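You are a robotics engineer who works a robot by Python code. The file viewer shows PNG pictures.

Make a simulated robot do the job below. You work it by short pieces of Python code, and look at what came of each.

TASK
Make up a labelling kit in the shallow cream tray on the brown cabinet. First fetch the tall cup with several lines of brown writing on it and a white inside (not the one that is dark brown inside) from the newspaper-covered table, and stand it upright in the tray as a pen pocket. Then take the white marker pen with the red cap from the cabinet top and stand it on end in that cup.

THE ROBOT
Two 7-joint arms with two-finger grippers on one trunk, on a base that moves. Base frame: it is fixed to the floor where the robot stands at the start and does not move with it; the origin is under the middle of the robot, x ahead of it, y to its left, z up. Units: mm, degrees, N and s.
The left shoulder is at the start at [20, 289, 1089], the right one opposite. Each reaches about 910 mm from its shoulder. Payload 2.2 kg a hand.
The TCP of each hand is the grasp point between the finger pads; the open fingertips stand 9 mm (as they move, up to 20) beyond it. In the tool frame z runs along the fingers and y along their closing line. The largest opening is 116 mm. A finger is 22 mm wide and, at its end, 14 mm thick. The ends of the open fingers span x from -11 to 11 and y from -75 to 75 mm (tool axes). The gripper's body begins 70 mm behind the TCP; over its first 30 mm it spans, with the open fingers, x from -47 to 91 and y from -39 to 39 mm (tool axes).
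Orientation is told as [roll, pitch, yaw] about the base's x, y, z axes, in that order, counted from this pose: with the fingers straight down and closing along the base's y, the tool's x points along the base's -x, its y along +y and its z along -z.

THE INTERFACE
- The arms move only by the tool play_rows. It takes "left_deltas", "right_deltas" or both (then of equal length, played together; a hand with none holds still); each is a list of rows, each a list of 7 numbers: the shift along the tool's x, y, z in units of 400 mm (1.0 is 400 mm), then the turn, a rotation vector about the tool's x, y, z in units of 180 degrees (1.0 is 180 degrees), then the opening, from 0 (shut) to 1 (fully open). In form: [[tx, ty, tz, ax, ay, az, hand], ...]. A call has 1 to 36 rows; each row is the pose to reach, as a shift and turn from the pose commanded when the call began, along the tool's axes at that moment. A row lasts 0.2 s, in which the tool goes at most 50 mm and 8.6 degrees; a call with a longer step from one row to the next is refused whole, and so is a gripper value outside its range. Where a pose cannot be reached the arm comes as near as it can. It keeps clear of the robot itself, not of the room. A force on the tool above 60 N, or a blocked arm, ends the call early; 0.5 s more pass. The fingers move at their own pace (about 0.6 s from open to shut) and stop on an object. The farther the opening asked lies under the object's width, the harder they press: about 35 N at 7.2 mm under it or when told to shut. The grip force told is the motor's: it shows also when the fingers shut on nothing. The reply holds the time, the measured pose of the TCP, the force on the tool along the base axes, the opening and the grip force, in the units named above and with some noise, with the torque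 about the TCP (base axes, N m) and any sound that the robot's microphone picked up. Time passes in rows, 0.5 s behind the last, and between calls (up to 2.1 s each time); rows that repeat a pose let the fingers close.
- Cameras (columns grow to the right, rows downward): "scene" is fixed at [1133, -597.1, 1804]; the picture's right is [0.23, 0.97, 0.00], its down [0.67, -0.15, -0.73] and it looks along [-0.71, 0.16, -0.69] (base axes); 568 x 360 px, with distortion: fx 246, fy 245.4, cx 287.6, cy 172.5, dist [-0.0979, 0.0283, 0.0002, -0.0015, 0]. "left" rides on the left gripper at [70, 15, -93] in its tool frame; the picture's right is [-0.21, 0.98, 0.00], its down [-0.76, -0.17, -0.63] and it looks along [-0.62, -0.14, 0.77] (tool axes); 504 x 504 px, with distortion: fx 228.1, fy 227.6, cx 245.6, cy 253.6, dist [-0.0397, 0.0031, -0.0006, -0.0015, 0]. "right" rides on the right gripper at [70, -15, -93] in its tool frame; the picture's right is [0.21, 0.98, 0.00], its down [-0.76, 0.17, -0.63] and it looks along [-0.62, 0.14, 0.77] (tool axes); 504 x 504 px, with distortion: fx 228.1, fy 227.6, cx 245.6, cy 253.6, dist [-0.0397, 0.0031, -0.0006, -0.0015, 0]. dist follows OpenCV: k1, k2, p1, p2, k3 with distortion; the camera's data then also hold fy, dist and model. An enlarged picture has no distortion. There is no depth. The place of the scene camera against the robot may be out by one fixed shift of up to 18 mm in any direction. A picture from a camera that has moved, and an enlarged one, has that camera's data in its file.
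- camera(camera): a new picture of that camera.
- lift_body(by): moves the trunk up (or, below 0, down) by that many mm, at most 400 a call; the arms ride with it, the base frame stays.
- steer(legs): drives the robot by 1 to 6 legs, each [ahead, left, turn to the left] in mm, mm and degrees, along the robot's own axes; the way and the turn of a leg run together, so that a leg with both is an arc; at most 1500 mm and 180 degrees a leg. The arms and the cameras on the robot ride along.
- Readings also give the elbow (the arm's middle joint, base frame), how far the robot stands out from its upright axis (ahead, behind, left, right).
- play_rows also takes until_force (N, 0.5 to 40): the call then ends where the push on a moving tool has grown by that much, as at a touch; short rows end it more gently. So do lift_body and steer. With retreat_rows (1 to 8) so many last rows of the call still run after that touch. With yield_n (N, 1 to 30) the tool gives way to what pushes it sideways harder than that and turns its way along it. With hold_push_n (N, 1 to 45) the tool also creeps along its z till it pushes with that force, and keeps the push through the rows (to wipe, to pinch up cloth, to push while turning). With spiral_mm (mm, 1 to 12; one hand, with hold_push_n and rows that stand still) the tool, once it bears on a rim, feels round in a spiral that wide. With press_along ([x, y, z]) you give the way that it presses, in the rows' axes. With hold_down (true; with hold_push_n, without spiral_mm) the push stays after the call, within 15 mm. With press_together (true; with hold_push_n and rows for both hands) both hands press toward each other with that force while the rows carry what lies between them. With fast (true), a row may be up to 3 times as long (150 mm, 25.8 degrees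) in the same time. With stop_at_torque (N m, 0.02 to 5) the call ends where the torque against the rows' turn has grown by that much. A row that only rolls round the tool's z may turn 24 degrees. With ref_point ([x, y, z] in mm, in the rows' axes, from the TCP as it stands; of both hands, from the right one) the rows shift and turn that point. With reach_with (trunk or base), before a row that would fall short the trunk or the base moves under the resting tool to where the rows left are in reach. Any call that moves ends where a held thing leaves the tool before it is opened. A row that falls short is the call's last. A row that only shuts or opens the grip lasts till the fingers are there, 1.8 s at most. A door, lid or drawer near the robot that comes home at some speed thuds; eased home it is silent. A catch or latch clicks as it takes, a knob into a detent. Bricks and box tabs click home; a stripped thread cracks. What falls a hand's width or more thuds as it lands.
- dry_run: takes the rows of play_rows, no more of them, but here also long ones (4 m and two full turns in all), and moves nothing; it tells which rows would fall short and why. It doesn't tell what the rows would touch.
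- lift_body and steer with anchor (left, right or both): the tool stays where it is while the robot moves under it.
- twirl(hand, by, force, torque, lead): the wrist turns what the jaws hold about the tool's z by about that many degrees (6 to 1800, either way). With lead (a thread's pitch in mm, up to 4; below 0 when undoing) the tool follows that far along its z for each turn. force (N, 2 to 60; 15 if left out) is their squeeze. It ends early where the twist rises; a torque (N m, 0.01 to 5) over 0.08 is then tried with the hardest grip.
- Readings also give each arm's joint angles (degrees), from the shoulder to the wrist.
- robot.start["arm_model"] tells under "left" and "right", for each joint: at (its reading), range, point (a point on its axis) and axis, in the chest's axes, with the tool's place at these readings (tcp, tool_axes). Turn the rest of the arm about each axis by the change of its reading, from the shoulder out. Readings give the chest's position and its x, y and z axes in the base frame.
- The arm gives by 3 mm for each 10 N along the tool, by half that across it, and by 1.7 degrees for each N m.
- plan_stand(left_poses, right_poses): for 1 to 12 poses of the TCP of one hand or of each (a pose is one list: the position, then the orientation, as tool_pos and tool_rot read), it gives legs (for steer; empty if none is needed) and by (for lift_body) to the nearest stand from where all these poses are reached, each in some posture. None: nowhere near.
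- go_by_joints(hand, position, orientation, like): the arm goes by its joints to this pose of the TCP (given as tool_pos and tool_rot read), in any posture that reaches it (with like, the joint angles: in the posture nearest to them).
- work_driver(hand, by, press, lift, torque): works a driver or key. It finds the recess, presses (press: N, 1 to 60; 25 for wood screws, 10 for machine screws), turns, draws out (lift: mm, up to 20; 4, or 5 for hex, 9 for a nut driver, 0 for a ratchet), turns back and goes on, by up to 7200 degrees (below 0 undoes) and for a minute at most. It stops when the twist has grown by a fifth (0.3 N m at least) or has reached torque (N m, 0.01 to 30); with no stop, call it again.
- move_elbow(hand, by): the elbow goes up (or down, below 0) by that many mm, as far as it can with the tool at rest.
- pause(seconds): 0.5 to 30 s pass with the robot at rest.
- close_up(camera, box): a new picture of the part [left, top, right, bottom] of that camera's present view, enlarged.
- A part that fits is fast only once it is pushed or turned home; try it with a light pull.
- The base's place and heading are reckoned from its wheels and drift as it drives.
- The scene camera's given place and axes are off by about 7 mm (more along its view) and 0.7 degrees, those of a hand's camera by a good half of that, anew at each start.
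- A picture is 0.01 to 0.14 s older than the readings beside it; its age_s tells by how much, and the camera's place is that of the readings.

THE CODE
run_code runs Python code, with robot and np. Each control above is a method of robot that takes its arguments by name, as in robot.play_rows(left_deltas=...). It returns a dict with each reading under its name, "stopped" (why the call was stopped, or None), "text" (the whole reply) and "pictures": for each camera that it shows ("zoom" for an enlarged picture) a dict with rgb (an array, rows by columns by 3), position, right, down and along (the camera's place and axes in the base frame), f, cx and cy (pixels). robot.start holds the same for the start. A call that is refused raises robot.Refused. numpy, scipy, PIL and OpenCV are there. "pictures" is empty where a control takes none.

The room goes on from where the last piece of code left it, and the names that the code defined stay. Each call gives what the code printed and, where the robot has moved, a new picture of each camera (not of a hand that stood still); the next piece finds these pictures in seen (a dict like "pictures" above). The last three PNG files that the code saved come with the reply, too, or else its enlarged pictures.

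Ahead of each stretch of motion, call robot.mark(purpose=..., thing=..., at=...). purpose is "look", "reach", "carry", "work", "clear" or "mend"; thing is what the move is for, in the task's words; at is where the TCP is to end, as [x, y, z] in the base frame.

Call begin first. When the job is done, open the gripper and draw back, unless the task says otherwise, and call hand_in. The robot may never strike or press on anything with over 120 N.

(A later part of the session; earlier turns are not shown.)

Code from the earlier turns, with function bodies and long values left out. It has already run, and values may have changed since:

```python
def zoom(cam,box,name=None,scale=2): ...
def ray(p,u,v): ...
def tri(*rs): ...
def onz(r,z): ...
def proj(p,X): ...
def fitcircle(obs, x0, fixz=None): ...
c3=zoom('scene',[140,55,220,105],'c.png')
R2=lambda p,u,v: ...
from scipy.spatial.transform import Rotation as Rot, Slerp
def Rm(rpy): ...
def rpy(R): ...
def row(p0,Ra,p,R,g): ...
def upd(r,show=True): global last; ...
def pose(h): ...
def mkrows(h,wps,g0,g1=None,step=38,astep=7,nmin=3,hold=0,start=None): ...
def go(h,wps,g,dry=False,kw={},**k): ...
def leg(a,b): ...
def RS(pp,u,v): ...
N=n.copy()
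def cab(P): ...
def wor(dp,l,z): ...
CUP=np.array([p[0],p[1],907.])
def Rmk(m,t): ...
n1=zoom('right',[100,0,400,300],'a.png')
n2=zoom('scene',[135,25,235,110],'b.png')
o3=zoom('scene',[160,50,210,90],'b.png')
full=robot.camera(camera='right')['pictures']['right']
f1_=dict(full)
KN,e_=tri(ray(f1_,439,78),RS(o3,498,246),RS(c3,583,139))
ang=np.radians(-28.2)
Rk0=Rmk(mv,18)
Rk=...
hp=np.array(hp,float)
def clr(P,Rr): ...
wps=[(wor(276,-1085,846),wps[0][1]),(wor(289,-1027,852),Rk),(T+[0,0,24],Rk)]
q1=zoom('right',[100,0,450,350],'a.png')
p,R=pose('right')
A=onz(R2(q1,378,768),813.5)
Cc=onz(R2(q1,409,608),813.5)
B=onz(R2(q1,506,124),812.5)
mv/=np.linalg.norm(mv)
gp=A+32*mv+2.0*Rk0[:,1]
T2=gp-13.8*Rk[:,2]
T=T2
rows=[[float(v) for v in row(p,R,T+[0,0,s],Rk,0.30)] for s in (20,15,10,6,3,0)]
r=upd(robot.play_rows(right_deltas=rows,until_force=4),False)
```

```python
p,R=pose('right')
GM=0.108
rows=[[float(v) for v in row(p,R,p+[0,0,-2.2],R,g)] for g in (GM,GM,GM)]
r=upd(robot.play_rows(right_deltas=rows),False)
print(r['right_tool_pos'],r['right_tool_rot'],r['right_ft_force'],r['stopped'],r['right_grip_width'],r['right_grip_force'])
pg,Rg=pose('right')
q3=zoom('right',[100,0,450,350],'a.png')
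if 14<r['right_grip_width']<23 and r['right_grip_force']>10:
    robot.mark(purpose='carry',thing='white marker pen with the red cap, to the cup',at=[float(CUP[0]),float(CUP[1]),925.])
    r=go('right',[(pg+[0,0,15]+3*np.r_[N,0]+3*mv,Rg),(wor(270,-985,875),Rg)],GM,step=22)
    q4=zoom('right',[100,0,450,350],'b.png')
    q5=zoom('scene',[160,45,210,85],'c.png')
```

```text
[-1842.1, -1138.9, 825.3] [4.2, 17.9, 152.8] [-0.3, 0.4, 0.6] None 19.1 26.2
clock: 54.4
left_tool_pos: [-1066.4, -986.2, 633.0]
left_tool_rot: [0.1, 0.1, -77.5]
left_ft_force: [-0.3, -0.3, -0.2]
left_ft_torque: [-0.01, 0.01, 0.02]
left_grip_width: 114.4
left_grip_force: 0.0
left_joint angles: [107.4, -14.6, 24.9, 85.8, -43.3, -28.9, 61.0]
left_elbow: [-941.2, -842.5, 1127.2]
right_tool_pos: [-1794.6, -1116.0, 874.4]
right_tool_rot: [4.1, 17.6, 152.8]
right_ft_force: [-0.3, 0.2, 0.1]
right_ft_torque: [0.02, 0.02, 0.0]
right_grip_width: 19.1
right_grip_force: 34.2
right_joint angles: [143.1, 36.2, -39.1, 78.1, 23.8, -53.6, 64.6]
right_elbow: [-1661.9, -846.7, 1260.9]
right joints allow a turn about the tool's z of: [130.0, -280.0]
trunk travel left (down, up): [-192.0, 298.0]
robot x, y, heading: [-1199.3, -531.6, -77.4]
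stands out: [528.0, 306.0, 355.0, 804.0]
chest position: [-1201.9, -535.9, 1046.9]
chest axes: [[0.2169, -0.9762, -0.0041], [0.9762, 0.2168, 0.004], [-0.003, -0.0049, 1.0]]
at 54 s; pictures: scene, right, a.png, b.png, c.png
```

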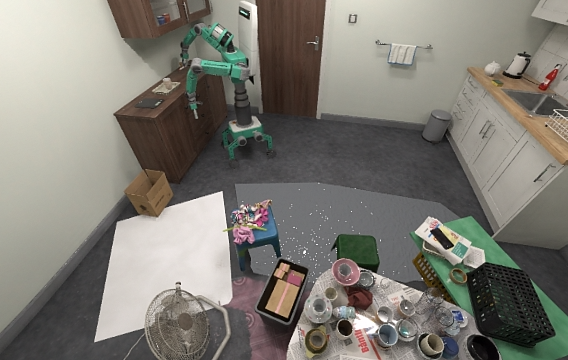

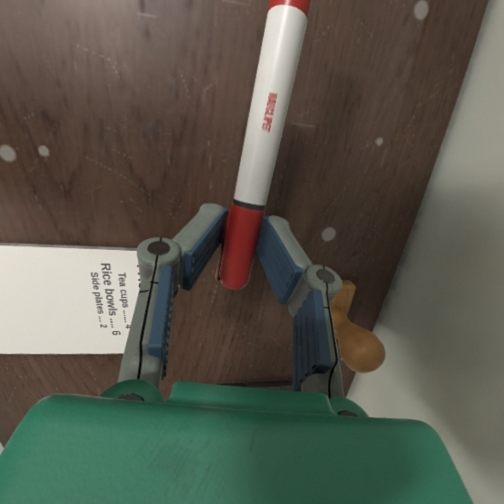

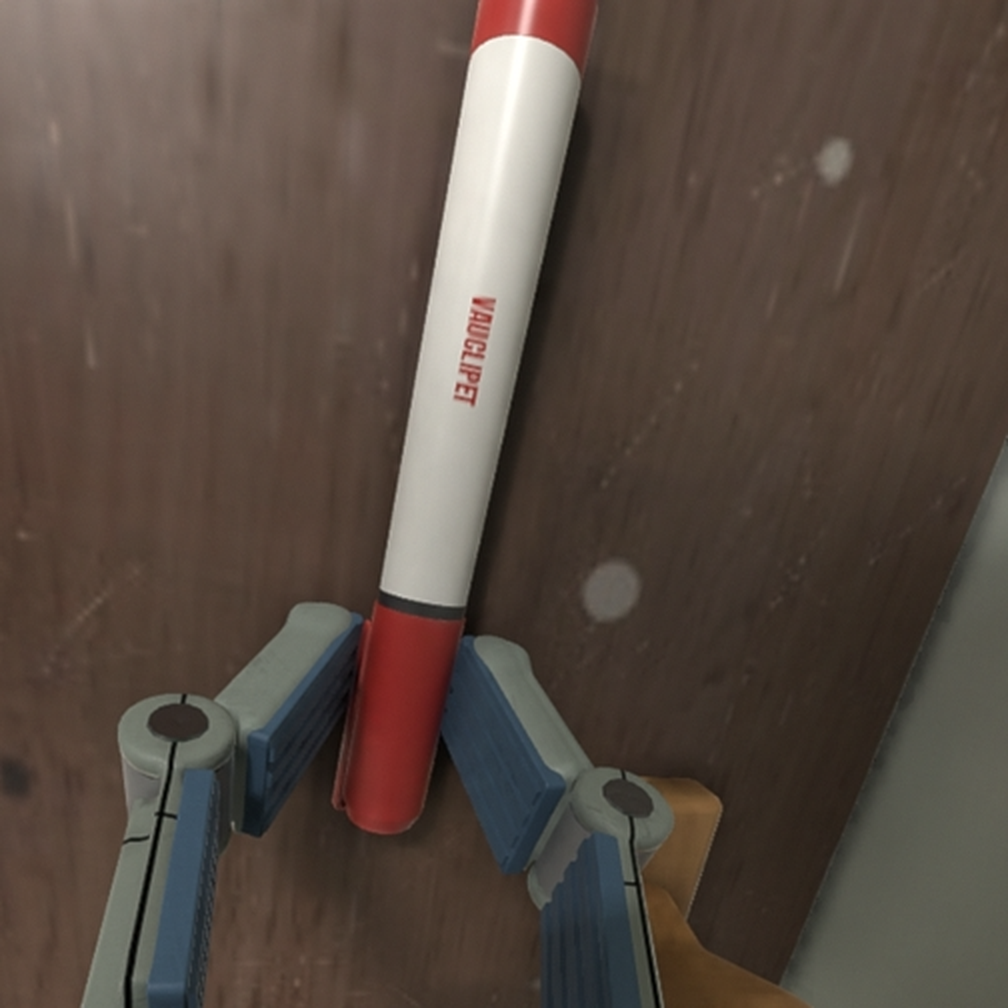

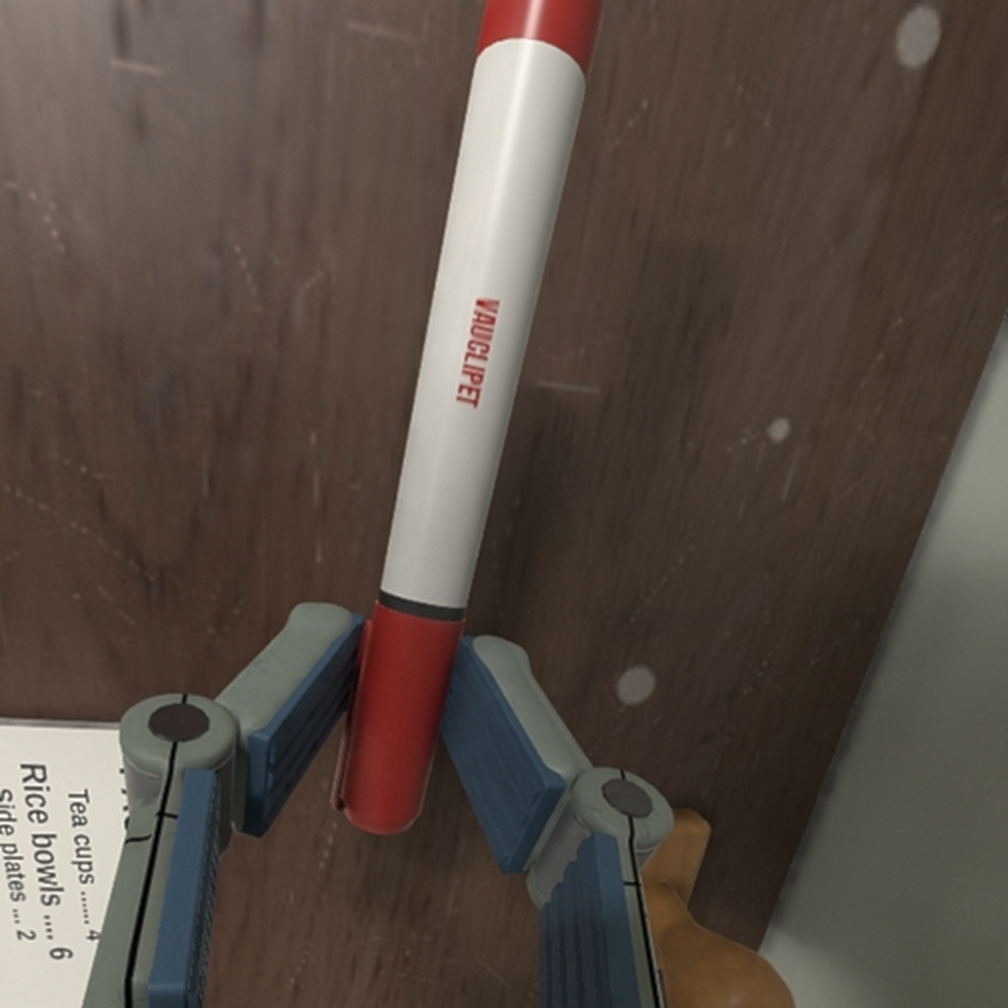

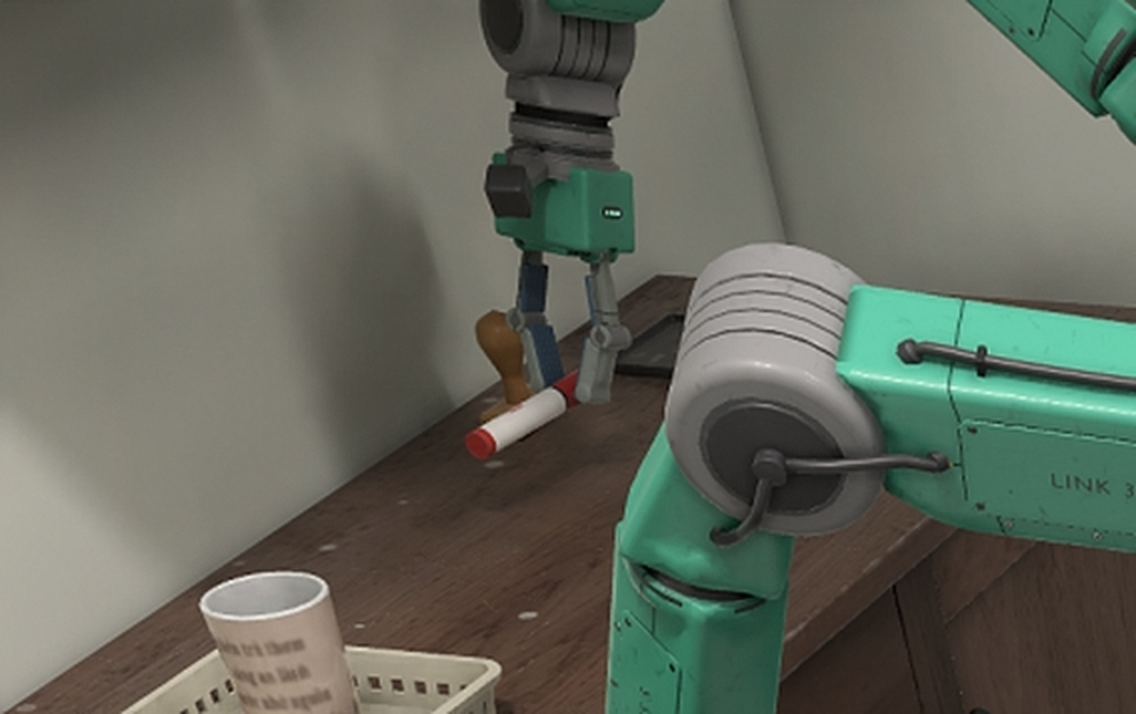

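```python
p,R=pose('right')
at=Rg.T@mv;at[1]=0;at/=np.linalg.norm(at);bt=Rg.T@(B-pg);bt[1]=0;print(at,bt)
tl=np.arctan2(at[2],at[0]);Z=np.array([0,0,1.])
hh=np.radians(-45);h=np.array([np.cos(hh),np.sin(hh),0])
z_=np.cos(tl)*h-np.sin(tl)*Z;x_=-np.sin(tl)*h-np.cos(tl)*Z
Rf=np.c_[x_,np.cross(z_,x_),z_]
Tup=np.r_[CUP[:2],930]-Rf@bt;print(Tup,cab(Tup))
sl=Slerp([0,1],Rot.from_matrix([R,Rf]))
wps=[(wor(225,-820,965),sl(.45).as_matrix()),(wor(188,-640,1035),sl(.88).as_matrix()),(Tup,Rf)]
robot.mark(purpose='carry',thing='white marker pen with the red cap, to the cup',at=[float(v) for v in Tup-[0,0,116]])
r=go('right',wps,GM,step=34,astep=6)
s1=zoom('right',[80,0,420,340],'a.png')
s2=zoom('scene',[140,40,205,100],'b.png')
```

```text
[0.95167693 0.         0.30710101] [102.2333052    0.          46.22345651]
[-1348.0051937  -1218.3948063   1041.48834771] [ 181. -535. 1041.]
clock: 61.8
left_tool_pos: [-1066.4, -986.2, 633.0]
left_tool_rot: [0.1, 0.1, -77.5]
left_ft_force: [-0.6, -0.2, 0.1]
left_ft_torque: [0.01, 0.03, 0.01]
left_grip_width: 114.4
left_grip_force: 0.0
left_joint angles: [107.4, -14.9, 24.9, 85.7, -43.3, -29.0, 61.1]
left_elbow: [-943.8, -842.0, 1128.4]
right_tool_pos: [-1348.7, -1217.1, 1043.9]
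right_tool_rot: [0.3, -72.5, -45.1]
right_ft_force: [-0.1, 0.0, -0.9]
right_ft_torque: [-0.03, 0.01, 0.0]
right_grip_width: 19.1
right_grip_force: 34.1
right_joint angles: [149.7, 8.2, -11.2, 108.0, 113.4, -48.2, -142.0]
right_elbow: [-1488.0, -823.2, 1345.6]
right joints allow a turn about the tool's z of: [360.0, -40.0]
trunk travel left (down, up): [-192.0, 298.0]
robot x, y, heading: [-1199.3, -531.7, -77.4]
stands out: [667.0, 307.0, 357.0, 468.0]
chest position: [-1199.8, -535.8, 1048.4]
chest axes: [[0.217, -0.9762, -0.0045], [0.9762, 0.2169, 0.002], [-0.001, -0.0048, 1.0]]
at 62 s; pictures: scene, right, a.png, b.png
```

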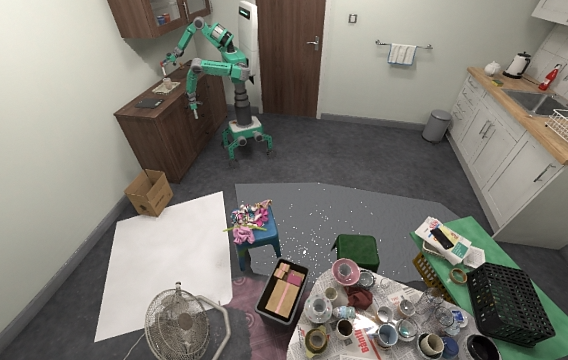

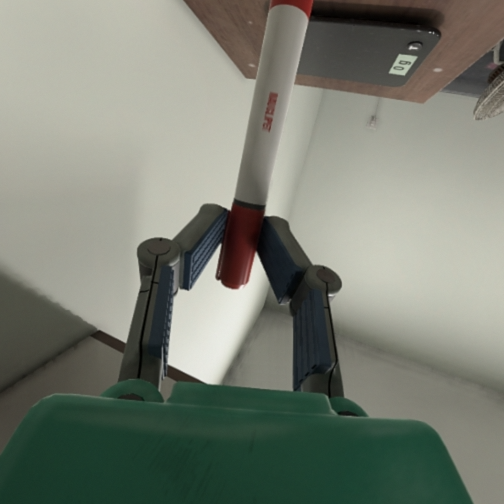

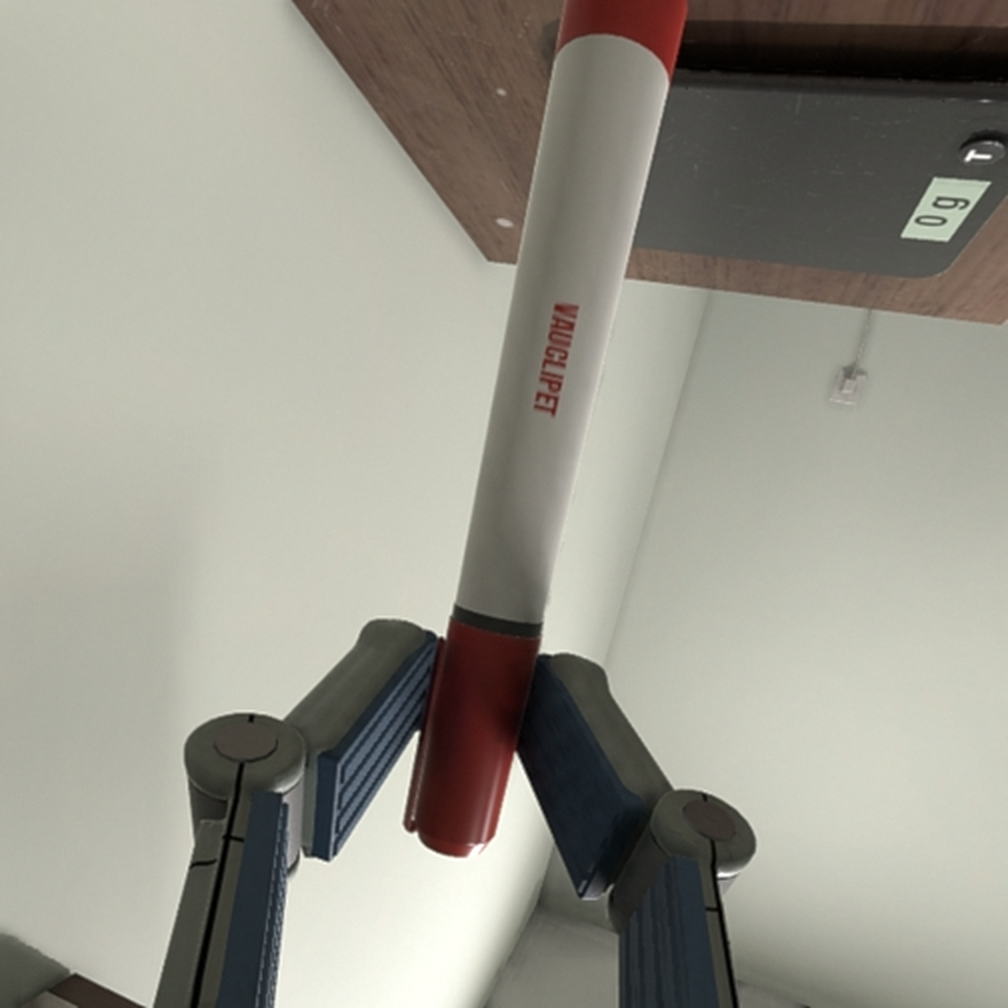

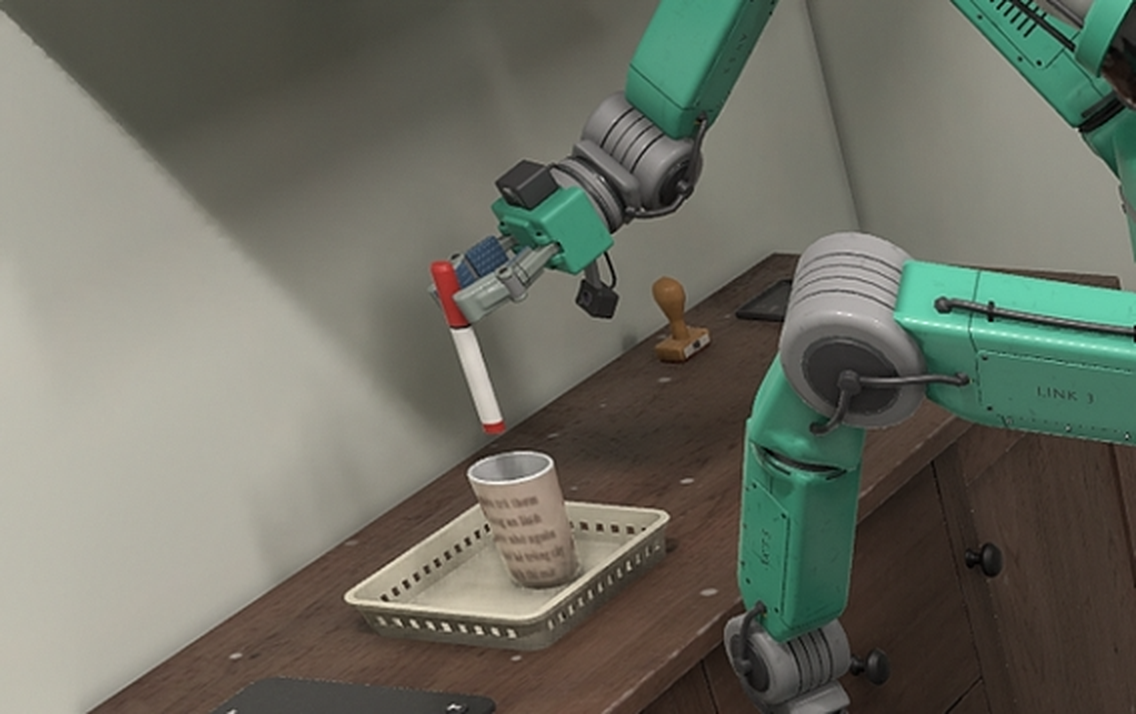

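```python
print(onz(RS(s2,511,467),907),onz(RS(n2,435,458),907))
p,R=pose('right')
Tn=np.r_[p[:2]+[0,3],942]
robot.mark(purpose='carry',thing='white marker pen with the red cap, into the cup',at=[float(Tn[0]),float(Tn[1]),924.])
r=go('right',[(np.r_[Tn[:2],1010],R),(Tn,R)],GM,step=20)
t1=zoom('right',[80,0,420,340],'a.png')
p,R=pose('right')
if r['stopped'] is None and np.linalg.norm(r['right_ft_force'])<3:
    rows=[[float(v) for v in row(p,R,np.r_[p[:2],z],R,GM)] for z in (938,934,931,929,927,925,923,921,919,917)]
    r=upd(robot.play_rows(right_deltas=rows,until_force=2.5),False)
    print(r['right_tool_pos'],r['right_tool_rot'],r['right_ft_force'],r['stopped'],r['right_grip_width'])
t2=zoom('right',[80,0,420,340],'b.png')
t3=zoom('scene',[145,58,195,100],'c.png')
```

```text
[-1359.9 -1231.8   907. ] [-1360.3 -1230.7   907. ]
clock: 63.8
left_tool_pos: [-1066.4, -986.1, 633.1]
left_tool_rot: [0.1, 0.1, -77.5]
left_ft_force: [-0.7, -0.2, -0.3]
left_ft_torque: [-0.01, -0.02, 0.03]
left_grip_width: 114.4
left_grip_force: 0.1
left_joint angles: [107.5, -14.9, 24.9, 85.7, -43.3, -29.0, 61.1]
left_elbow: [-943.8, -842.0, 1128.4]
right_tool_pos: [-1349.2, -1213.3, 943.0]
right_tool_rot: [0.3, -72.6, -45.1]
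right_ft_force: [-0.2, 0.5, -0.3]
right_ft_torque: [0.02, 0.02, 0.01]
right_grip_width: 19.1
right_grip_force: 34.8
right_joint angles: [137.7, 10.1, -10.1, 109.3, 122.5, -55.2, -156.5]
right_elbow: [-1488.4, -886.4, 1290.4]
right joints allow a turn about the tool's z of: [360.0, -40.0]
trunk travel left (down, up): [-192.0, 298.0]
robot x, y, heading: [-1199.3, -531.7, -77.4]
stands out: [663.0, 307.0, 357.0, 468.0]
chest position: [-1199.8, -535.9, 1048.4]
chest axes: [[0.2169, -0.9762, -0.0046], [0.9762, 0.2169, 0.0021], [-0.001, -0.0049, 1.0]]
[-1350.4, -1213.1, 918.2] [0.1, -72.6, -44.9] [-1.4, -0.1, 0.0] stopped in row 10 (right hand): the force on the tool changed by as much as was asked; the commanded pose now lies on the row's line, as far along as the tool got 19.1
at 66 s; pictures: scene, right, a.png, b.png, c.png
```

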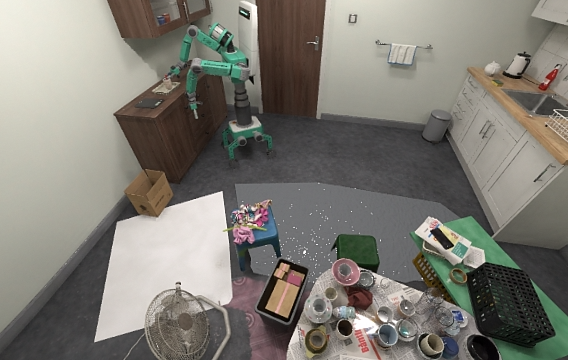

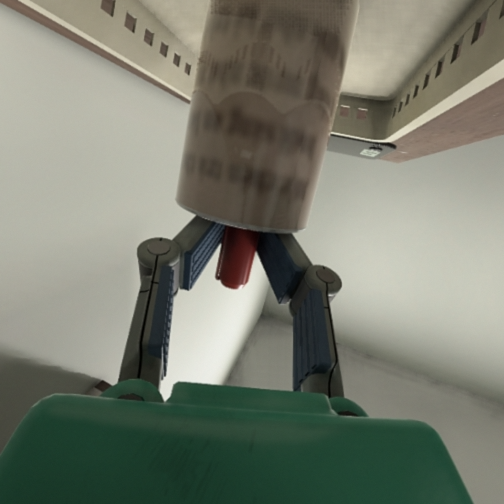

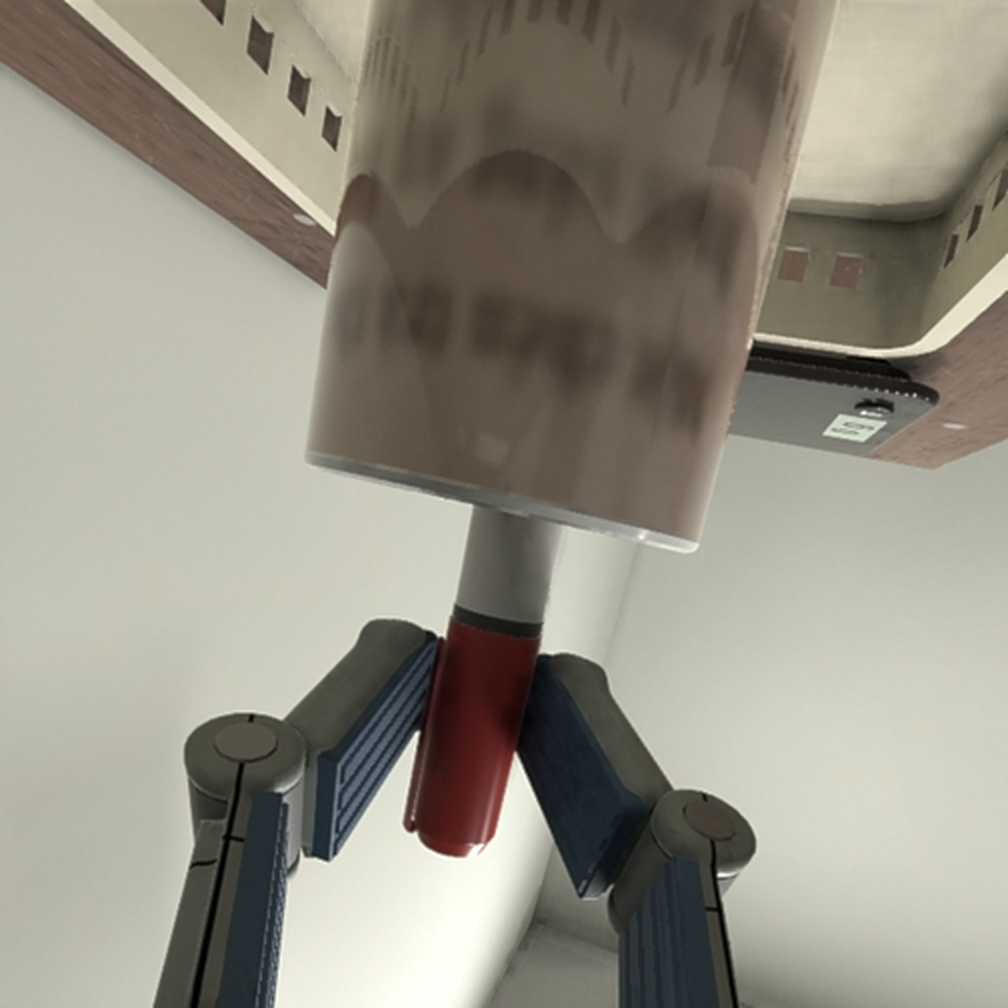

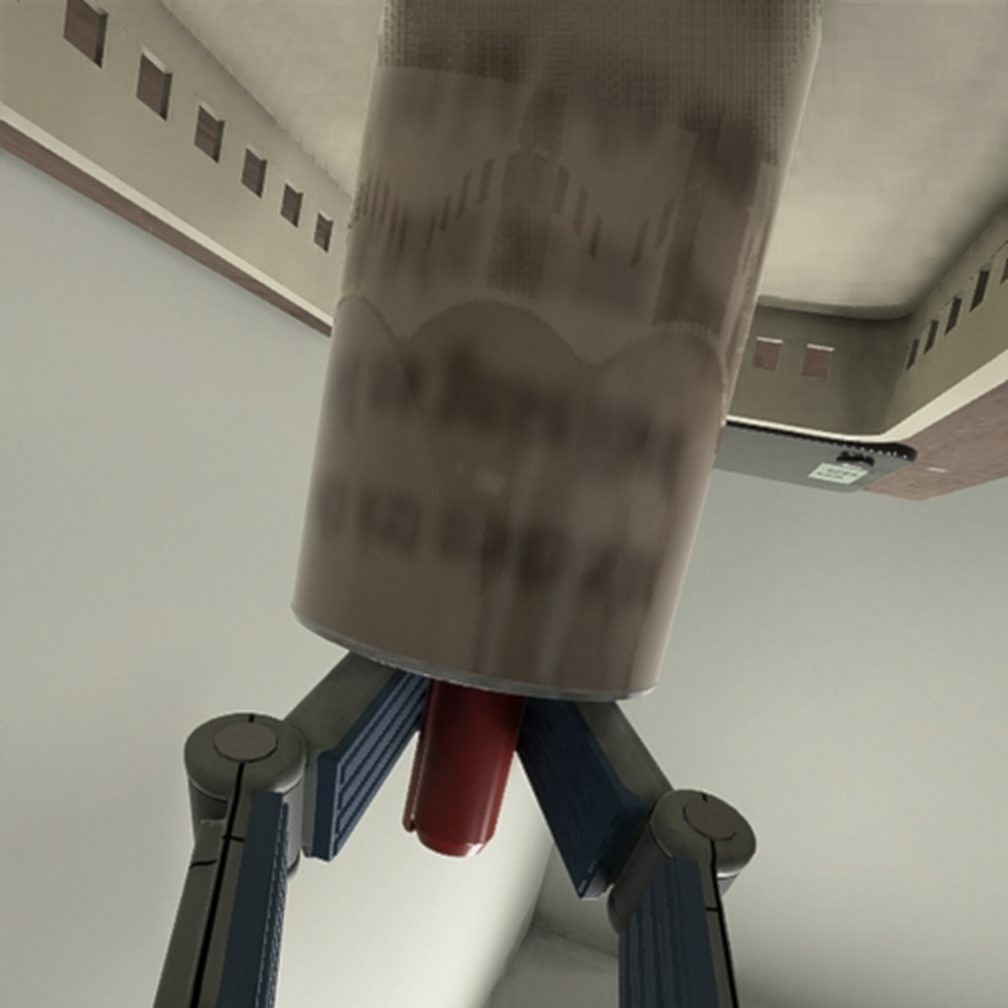

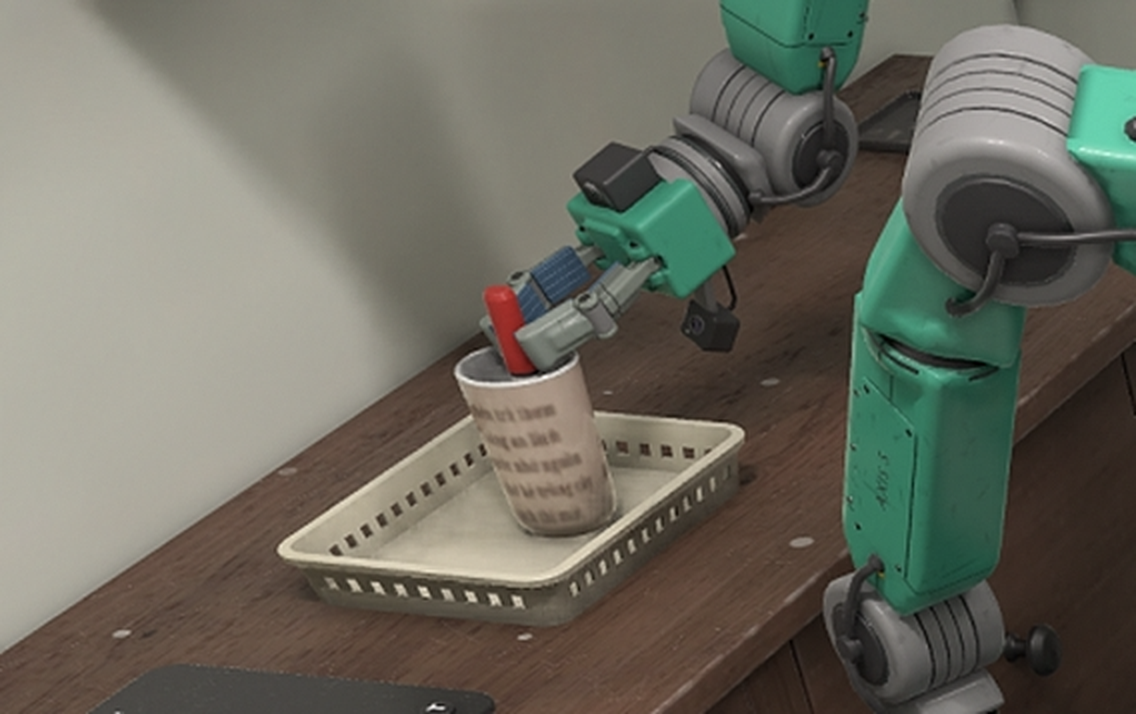

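```python
p,R=pose('right')
E=p-125*h+[0,0,50]
robot.mark(purpose='clear',thing='white marker pen standing in the cup',at=[float(v) for v in E])
pts=[(0,0,.25),(1,4,.27),(8,10,.32),(24,17,.4),(48,26,.6),(76,35,1),(102,43,1),(118,48,1),(125,50,1)]
rows=[[float(v) for v in row(p,R,p-b*h+[0,0,u_],R,g)] for b,u_,g in pts]
d=robot.dry_run(right_deltas=rows)['text'];print(d)
if 'every row' in d:
    r=upd(robot.play_rows(right_deltas=rows))
u1=zoom('right',[80,0,420,340],'a.png')
u2=zoom('scene',[135,50,215,110],'b.png')
u3=zoom('scene',[215,190,480,360],'c.png')
```

```text
every row is in reach
clock: 69.2
left_tool_pos: [-1066.4, -986.1, 633.0]
left_tool_rot: [0.1, 0.1, -77.5]
left_ft_force: [0.0, 0.0, 0.1]
left_ft_torque: [0.01, 0.02, 0.04]
left_grip_width: 114.4
left_grip_force: 0.1
left_joint angles: [107.4, -14.8, 24.9, 85.7, -43.3, -29.0, 61.0]
left_elbow: [-940.6, -844.6, 1127.0]
right_tool_pos: [-1438.7, -1124.7, 968.1]
right_tool_rot: [0.2, -72.6, -45.0]
right_ft_force: [0.0, -0.7, 0.3]
right_ft_torque: [-0.02, 0.01, -0.02]
right_grip_width: 114.4
right_grip_force: 0.1
right_joint angles: [150.0, 16.3, -22.9, 124.8, 111.4, -61.9, -159.9]
right_elbow: [-1544.1, -831.6, 1334.6]
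right joints allow a turn about the tool's z of: [360.0, -30.0]
trunk travel left (down, up): [-192.0, 298.0]
robot x, y, heading: [-1199.3, -531.6, -77.4]
stands out: [577.0, 307.0, 356.0, 534.0]
chest position: [-1200.3, -535.5, 1048.4]
chest axes: [[0.2168, -0.9762, -0.0041], [0.9762, 0.2168, 0.0025], [-0.0015, -0.0045, 1.0]]
at 69 s; pictures: scene, right, a.png, b.png, c.png
```

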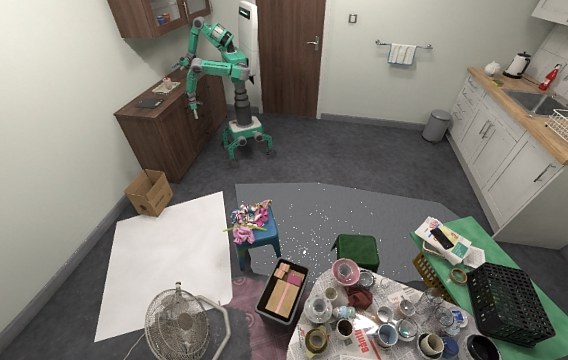

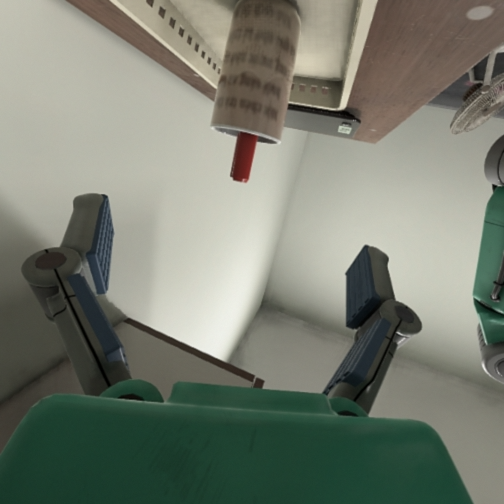

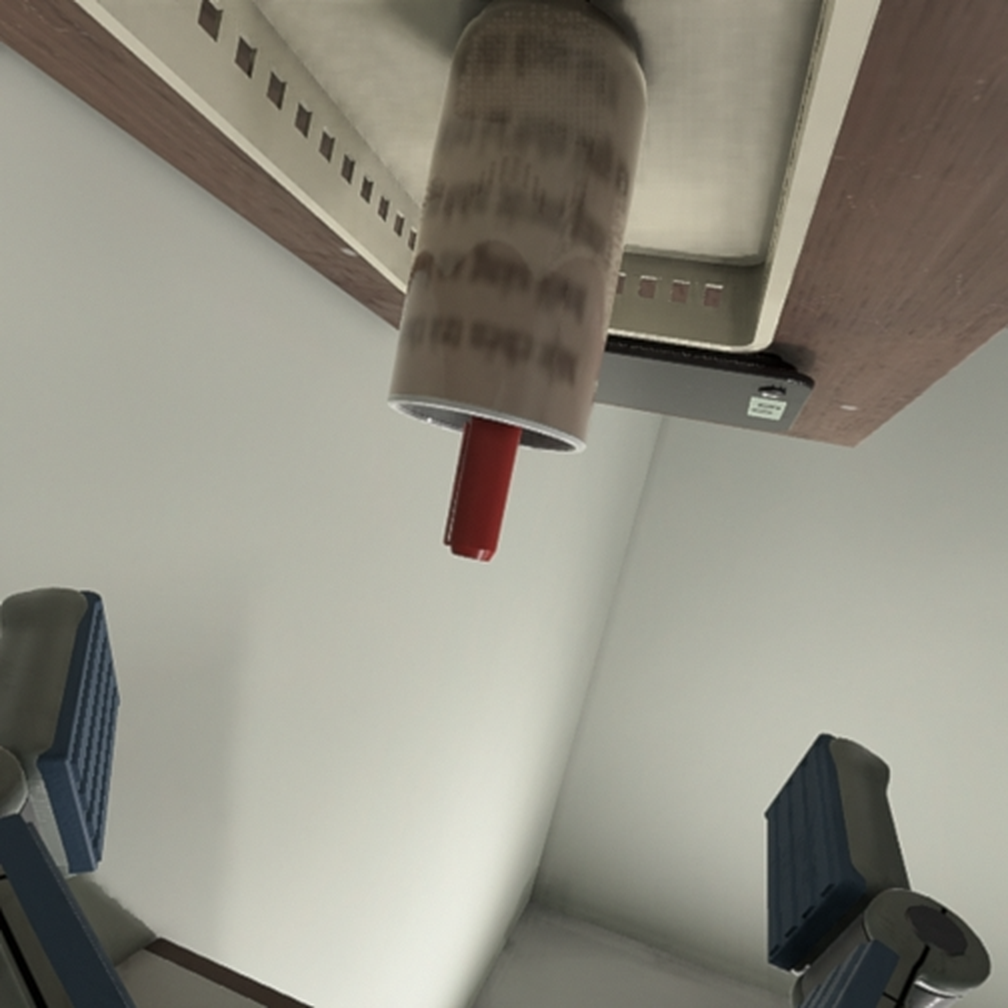

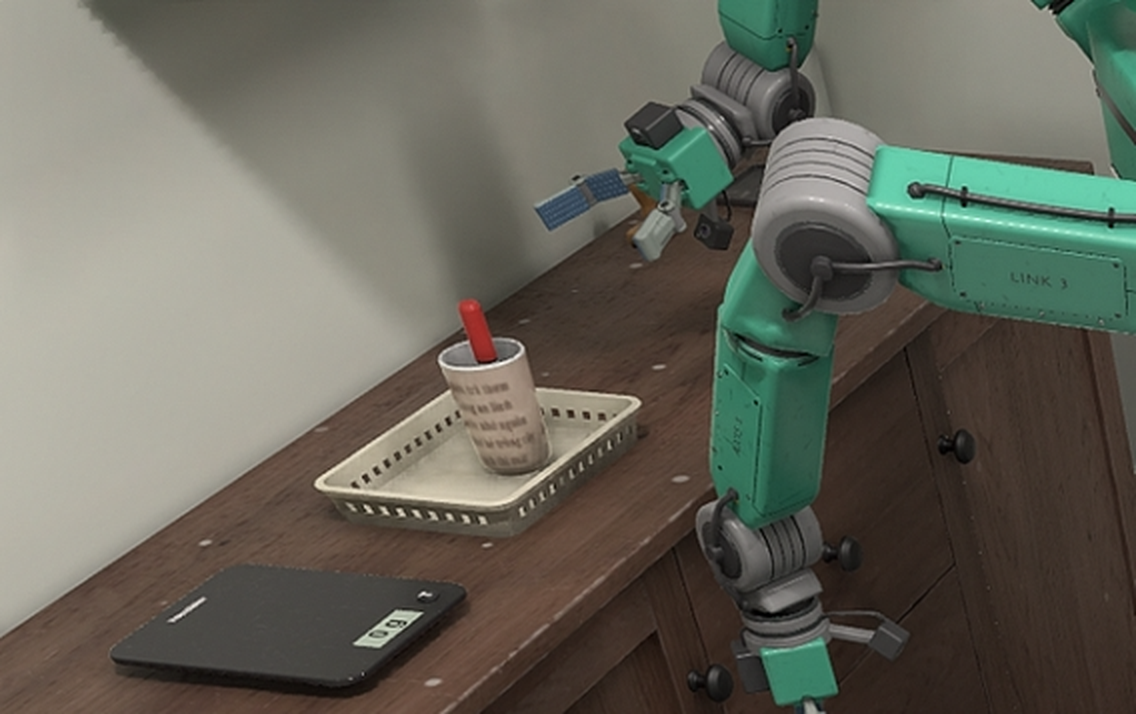

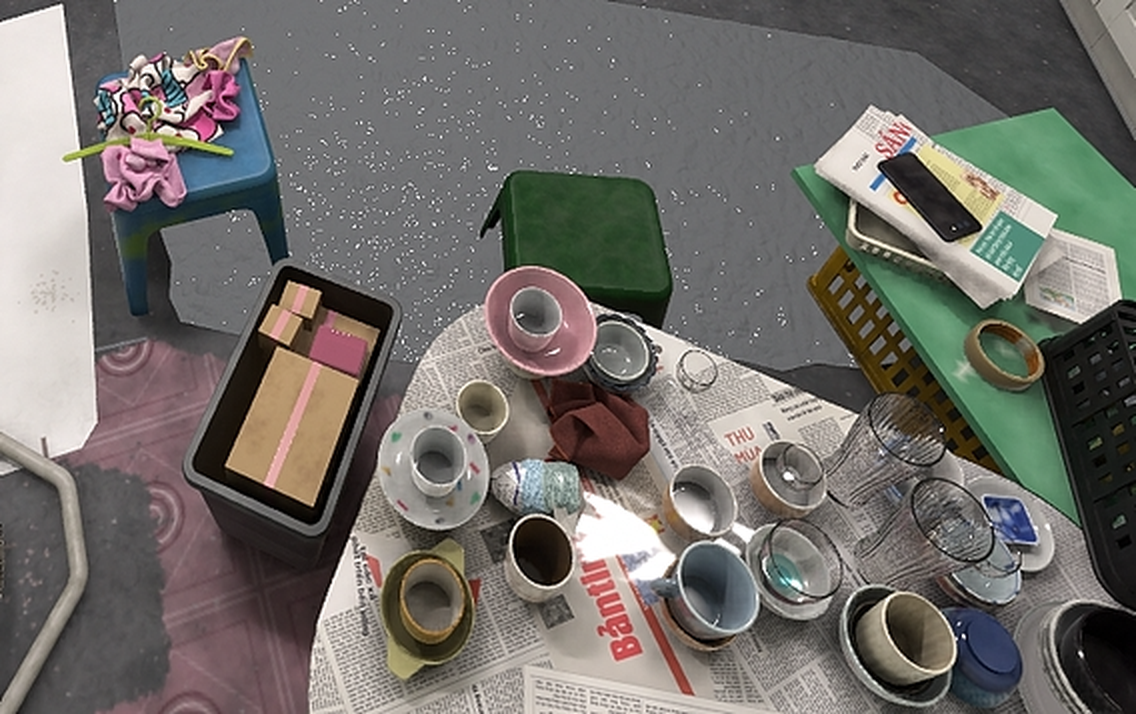

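Request:
hand_in()

```text
Handed in.
```

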